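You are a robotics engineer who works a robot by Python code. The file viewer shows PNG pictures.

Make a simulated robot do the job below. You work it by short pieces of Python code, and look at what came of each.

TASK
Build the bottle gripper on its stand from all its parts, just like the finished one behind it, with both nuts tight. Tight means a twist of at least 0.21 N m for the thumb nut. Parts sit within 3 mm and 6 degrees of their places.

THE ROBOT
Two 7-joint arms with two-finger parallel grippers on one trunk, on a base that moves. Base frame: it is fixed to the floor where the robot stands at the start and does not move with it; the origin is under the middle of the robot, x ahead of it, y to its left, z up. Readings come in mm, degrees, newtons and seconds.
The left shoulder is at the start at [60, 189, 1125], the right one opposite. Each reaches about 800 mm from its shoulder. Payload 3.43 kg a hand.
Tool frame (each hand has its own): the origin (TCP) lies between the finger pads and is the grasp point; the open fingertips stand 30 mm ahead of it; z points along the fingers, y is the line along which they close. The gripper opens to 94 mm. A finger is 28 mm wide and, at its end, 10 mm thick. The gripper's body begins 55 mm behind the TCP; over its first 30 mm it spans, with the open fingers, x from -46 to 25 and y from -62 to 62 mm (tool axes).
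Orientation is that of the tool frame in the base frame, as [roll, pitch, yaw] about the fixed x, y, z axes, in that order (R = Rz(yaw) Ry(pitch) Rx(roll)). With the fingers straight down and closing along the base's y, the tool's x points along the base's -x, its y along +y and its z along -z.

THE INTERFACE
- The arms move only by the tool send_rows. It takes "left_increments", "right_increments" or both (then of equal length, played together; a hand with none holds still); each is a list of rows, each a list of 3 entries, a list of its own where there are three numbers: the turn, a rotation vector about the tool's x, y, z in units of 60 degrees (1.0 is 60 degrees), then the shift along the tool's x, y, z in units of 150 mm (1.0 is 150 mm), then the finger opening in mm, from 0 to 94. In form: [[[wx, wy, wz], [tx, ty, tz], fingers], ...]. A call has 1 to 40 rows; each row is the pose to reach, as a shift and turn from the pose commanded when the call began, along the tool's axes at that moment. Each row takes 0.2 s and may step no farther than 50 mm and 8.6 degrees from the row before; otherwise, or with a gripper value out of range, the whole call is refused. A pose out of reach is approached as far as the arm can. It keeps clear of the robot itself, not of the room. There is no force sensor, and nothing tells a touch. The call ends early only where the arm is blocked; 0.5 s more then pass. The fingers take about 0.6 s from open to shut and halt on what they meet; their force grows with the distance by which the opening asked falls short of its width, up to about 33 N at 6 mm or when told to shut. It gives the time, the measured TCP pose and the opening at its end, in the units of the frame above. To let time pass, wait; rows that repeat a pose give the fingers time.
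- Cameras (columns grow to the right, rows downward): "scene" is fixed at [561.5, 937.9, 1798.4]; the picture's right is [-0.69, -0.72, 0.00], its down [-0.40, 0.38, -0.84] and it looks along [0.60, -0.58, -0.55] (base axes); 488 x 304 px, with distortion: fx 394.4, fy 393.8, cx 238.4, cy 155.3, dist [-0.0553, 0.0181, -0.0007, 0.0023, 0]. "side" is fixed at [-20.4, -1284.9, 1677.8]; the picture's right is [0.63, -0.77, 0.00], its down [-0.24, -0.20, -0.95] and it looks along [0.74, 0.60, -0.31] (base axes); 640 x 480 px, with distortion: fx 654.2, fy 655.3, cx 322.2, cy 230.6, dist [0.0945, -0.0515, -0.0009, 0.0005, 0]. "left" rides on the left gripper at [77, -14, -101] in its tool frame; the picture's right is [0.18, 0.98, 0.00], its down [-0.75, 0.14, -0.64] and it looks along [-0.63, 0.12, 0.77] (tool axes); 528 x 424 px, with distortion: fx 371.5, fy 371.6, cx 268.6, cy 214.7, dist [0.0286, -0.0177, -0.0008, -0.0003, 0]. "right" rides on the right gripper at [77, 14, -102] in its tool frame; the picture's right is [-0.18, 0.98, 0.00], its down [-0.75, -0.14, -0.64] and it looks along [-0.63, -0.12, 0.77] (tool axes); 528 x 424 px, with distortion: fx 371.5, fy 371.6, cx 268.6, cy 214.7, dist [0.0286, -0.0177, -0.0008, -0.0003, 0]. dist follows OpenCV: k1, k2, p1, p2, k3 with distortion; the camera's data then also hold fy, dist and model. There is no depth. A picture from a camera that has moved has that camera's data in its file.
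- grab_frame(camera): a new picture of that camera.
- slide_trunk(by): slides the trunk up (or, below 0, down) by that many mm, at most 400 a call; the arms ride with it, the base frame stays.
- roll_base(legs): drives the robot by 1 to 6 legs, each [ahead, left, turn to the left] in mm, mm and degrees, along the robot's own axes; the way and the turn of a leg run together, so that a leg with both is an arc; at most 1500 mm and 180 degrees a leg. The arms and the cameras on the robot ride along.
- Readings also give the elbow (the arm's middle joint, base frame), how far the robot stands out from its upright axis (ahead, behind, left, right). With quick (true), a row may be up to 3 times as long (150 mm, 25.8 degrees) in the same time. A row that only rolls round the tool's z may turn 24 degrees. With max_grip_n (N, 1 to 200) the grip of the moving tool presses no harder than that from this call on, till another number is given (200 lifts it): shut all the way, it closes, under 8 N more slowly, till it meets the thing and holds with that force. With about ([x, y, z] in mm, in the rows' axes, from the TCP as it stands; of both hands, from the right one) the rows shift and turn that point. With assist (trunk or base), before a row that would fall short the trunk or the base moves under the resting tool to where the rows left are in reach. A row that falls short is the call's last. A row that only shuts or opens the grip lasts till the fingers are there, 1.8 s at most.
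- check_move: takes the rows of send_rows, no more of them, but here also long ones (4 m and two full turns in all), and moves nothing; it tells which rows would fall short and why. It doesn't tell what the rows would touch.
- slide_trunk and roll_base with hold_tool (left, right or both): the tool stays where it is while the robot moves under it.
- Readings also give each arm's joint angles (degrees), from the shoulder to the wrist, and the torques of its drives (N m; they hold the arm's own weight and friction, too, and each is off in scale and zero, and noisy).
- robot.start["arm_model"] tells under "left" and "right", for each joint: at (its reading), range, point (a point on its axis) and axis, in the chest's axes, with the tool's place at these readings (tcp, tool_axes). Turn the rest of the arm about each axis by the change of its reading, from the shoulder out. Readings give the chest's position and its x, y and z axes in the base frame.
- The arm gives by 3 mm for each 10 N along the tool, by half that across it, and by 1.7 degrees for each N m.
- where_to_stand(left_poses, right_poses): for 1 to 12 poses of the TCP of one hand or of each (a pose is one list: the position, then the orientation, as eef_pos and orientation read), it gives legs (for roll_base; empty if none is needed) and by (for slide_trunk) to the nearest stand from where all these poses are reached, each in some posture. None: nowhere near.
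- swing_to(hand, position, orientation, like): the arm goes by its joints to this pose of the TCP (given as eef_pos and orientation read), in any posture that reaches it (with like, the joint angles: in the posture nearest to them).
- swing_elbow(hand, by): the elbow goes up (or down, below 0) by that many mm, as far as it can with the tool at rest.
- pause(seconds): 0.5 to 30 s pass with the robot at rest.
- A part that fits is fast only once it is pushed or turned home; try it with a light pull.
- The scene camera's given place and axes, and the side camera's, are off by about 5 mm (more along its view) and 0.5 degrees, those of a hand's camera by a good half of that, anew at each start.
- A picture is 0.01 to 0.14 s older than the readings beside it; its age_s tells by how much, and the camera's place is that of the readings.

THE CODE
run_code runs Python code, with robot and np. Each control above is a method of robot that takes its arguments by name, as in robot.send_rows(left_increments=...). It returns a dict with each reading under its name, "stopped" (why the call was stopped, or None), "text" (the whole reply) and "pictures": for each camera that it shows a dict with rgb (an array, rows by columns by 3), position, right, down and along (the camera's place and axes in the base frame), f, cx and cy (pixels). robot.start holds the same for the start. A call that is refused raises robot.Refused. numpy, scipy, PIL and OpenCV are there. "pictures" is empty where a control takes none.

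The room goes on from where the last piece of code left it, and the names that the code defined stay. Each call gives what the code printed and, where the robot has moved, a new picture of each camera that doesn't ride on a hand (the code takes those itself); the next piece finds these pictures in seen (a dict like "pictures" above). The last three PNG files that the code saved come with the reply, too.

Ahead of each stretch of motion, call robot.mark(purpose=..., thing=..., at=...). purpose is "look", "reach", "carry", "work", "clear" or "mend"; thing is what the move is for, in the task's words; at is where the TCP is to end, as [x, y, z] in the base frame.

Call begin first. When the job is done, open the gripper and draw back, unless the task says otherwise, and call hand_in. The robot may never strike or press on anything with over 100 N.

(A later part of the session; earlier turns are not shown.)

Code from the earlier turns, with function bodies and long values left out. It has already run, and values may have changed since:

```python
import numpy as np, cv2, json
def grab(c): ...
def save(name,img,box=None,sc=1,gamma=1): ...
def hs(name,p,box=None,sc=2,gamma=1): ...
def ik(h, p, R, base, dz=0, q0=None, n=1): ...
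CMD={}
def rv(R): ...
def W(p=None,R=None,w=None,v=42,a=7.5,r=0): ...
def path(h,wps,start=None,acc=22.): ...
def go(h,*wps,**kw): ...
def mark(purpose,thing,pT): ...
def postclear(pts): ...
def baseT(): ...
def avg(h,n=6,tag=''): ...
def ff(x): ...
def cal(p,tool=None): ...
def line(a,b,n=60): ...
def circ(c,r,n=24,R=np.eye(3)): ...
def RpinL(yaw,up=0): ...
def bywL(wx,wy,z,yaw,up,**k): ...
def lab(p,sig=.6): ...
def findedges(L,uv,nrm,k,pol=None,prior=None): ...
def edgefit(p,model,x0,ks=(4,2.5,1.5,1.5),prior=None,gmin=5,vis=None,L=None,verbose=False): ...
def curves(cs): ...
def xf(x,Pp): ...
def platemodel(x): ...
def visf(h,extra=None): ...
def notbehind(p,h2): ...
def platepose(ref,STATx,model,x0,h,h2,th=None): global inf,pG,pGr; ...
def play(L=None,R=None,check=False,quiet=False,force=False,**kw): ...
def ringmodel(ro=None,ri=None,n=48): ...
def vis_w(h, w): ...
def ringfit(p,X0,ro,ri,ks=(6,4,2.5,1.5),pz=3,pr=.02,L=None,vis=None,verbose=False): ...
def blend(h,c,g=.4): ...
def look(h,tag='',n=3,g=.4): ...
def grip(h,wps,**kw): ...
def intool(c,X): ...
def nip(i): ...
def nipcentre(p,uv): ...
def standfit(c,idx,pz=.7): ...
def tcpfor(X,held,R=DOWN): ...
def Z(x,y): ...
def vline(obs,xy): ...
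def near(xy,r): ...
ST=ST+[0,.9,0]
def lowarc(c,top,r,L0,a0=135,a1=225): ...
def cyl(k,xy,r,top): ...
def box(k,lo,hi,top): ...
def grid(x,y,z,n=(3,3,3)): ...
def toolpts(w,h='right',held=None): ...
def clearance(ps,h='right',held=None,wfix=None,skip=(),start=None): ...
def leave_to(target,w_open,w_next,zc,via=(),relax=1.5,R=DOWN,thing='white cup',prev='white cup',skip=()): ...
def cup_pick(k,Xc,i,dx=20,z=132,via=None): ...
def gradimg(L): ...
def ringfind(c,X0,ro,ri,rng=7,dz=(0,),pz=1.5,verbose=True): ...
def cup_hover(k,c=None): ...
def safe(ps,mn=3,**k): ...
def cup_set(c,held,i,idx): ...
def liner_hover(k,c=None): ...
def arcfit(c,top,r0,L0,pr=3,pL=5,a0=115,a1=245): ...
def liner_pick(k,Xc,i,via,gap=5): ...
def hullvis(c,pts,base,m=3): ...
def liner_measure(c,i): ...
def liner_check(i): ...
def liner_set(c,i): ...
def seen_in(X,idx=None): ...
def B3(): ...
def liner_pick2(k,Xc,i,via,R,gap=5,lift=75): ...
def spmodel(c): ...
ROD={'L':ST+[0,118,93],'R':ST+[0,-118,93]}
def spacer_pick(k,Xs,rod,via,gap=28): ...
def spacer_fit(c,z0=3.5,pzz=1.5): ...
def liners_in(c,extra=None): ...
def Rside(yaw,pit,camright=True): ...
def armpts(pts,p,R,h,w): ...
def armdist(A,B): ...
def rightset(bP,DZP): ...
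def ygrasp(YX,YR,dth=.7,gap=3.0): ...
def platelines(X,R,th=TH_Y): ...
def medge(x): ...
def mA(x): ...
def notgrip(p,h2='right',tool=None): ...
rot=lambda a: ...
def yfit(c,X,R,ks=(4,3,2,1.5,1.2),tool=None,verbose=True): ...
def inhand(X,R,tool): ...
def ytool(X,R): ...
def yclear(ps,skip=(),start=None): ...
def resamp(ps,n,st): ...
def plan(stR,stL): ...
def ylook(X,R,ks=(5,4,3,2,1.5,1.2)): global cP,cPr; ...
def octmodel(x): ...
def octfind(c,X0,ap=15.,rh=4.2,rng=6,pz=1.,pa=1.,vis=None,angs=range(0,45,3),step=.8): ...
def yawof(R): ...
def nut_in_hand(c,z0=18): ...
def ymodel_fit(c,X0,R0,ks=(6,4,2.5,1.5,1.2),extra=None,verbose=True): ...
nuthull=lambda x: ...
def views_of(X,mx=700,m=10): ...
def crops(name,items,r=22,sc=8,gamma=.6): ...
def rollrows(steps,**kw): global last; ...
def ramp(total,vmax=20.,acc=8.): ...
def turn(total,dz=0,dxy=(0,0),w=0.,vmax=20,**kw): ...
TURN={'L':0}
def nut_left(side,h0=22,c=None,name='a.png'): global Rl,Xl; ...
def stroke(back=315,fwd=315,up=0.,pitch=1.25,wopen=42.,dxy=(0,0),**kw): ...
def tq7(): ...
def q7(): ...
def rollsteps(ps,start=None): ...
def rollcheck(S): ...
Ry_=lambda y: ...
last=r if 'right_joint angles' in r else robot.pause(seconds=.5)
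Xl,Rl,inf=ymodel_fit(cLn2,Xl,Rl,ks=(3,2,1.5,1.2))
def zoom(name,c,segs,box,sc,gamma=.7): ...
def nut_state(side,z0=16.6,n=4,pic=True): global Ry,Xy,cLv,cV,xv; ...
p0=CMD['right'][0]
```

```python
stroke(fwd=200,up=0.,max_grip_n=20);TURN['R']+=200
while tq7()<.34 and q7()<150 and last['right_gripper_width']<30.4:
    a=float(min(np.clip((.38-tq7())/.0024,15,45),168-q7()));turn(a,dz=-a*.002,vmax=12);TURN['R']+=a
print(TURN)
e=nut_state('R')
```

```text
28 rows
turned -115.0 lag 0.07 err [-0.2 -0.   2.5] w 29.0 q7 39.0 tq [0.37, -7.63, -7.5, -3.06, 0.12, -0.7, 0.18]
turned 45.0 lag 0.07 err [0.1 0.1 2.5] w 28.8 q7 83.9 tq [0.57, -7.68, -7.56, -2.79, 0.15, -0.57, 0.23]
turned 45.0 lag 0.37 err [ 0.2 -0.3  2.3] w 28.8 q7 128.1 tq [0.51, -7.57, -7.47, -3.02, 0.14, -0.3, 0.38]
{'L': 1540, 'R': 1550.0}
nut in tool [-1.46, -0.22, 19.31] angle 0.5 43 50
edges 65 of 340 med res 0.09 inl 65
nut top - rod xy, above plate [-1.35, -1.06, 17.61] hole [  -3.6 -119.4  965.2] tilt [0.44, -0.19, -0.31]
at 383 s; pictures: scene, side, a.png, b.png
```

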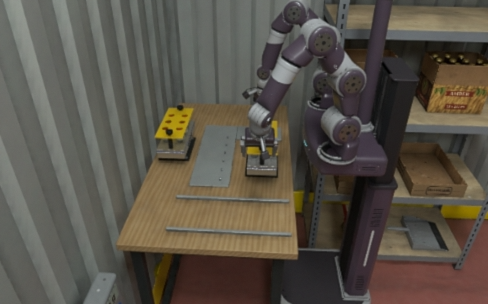

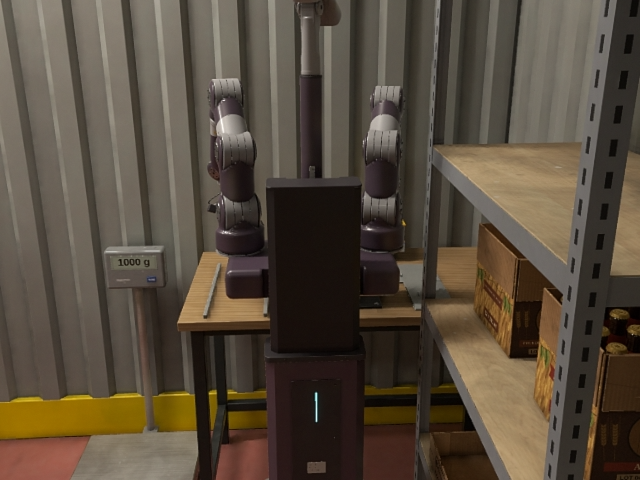

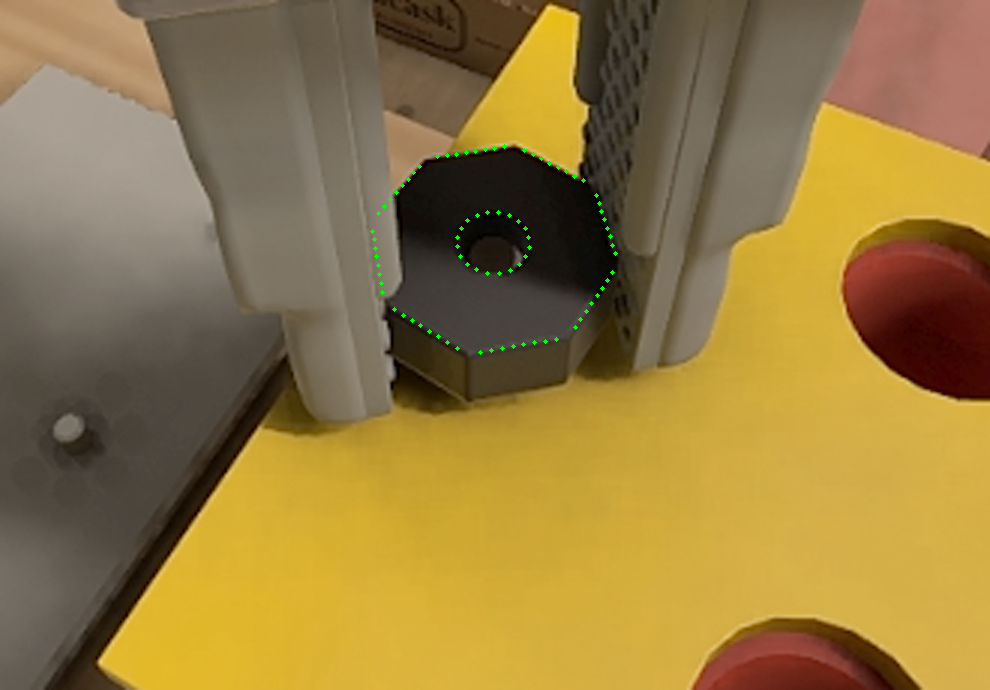

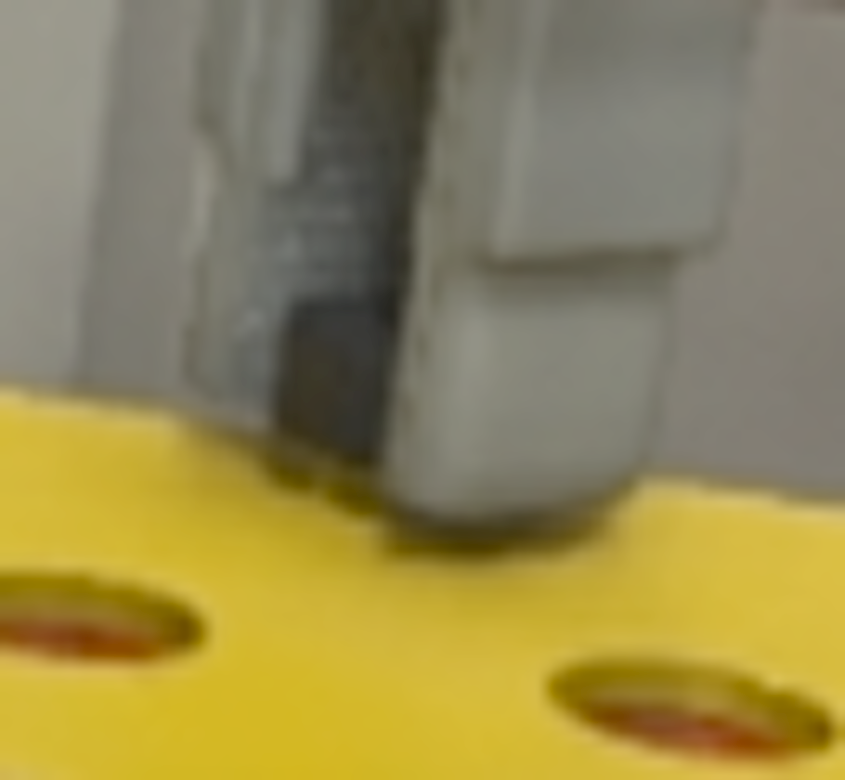

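```python
p0,R0,_=CMD['right'];st=(p0+[0,0,1.],R0,44.);cyl('nutR',ROD['R'],16.2,985)
ps=path('right',[W(p0+[0,0,45],None,50,v=24,r=20),W([20,-215,1100],None,94)],start=st);print(clearance(ps[2:],start=ps[1]))
q,e,pts=ik('right',ps[-1][0],R0,B3(),baseT()[1]);print(q.round(),e,postclear(pts))
mark('clear','thumb nut',ps[-1][0]);play(R=[st],quiet=True,max_grip_n=200);print('open',last['right_gripper_width'],tq7())
play(R=ps)
cF=cal(avg('left',5,'final'));zoom('a.png',cF,[],(0,110,420,424),3,.75)
Xl,Rl,inf=ymodel_fit(cF,Xl,Rl,ks=(3,2,1.5,1.2));print(Xl-ST,np.degrees(rv(Rl)))
s=grab('scene');save('b.png',s['rgb'],(145,95,295,195),8,.8)
cF2=cal(avg('right',3,'final'));hs('c.png',cF2,None,2,.8)
```

```text
[(27.1, 'nutR'), (33.5, 'rodR'), (47.0, 'yel'), (54.3, 'spR')]
[ 30.   2.  22. 114.  -0.  41. 113.] 0.0 116.0
open 44.0 0.04
right t 385.4 at [  21.4 -215.  1099.2] err [ 1.4  0.  -0.8] rot err [-0.06, 0.09, 0.07] w 94.1 q [29.8, 2.6, 21.5, 114.7, -0.1, 41.2, 113.0] tq [0.06, -8.64, -7.64, -3.65, -0.06, 0.03, 0.03] chest z 1195.7
edges 315 of 340 med res 0.09 inl 279
[-0.5  0.6 77.1] [ 0.1 -0.2 -0.3]
at 385 s; pictures: scene, side, a.png, b.png, c.png
```

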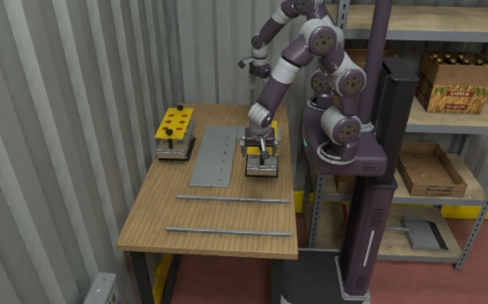

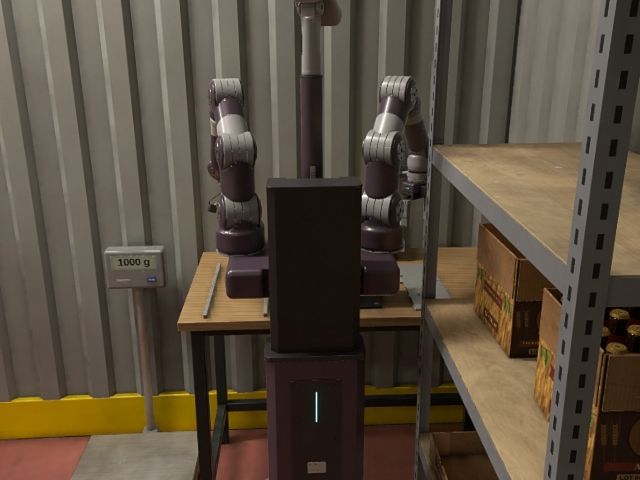

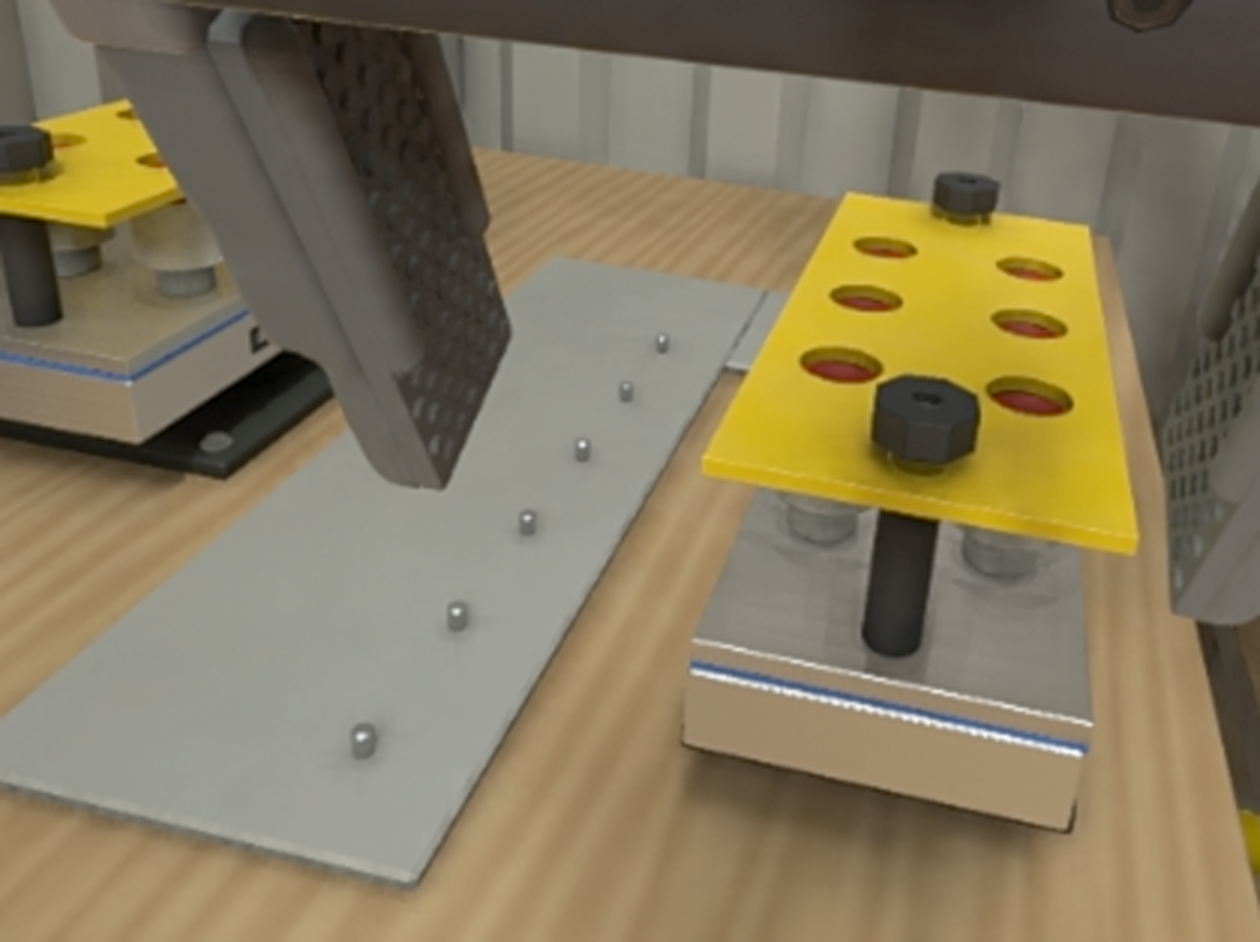

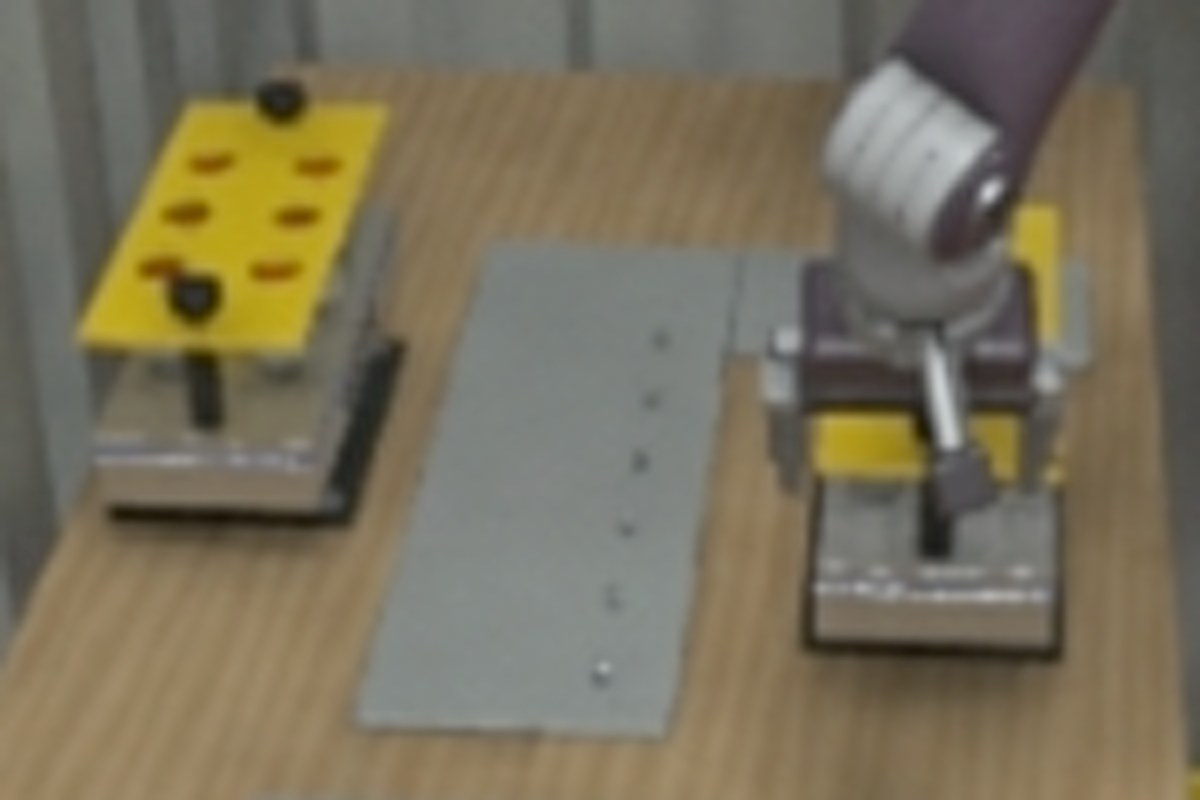

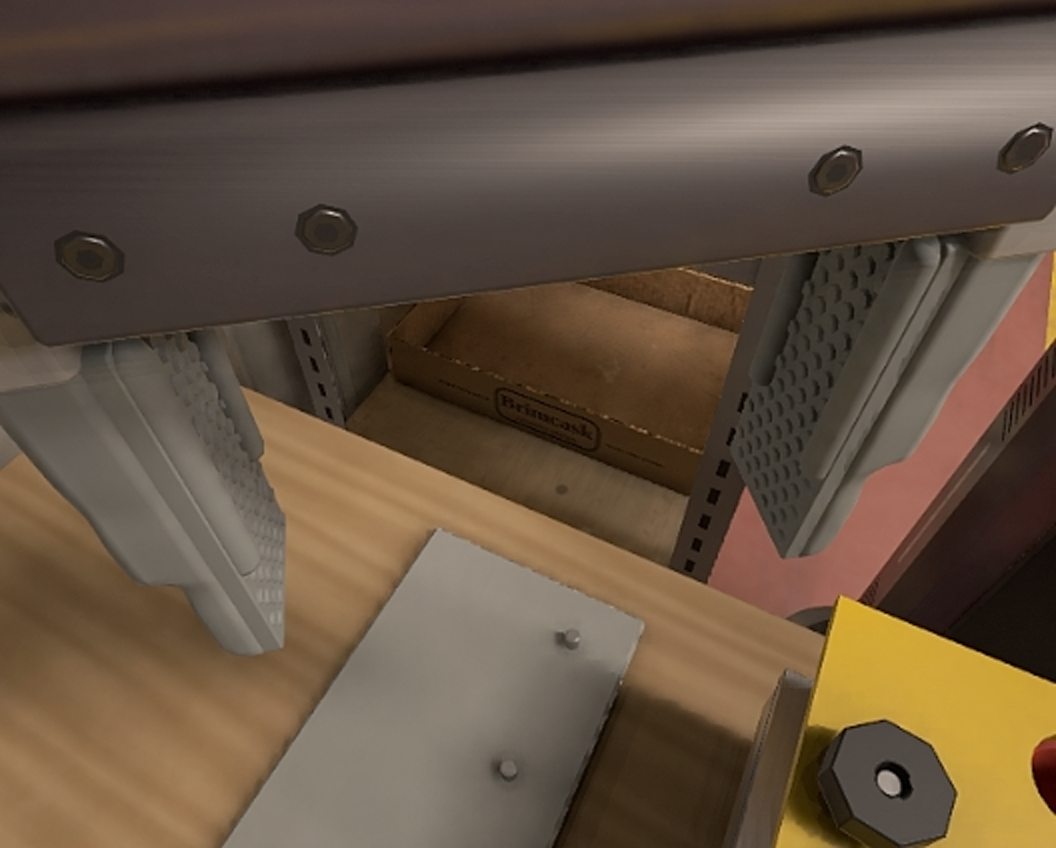

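Request:
hand_in()

```text
Handed in.
```

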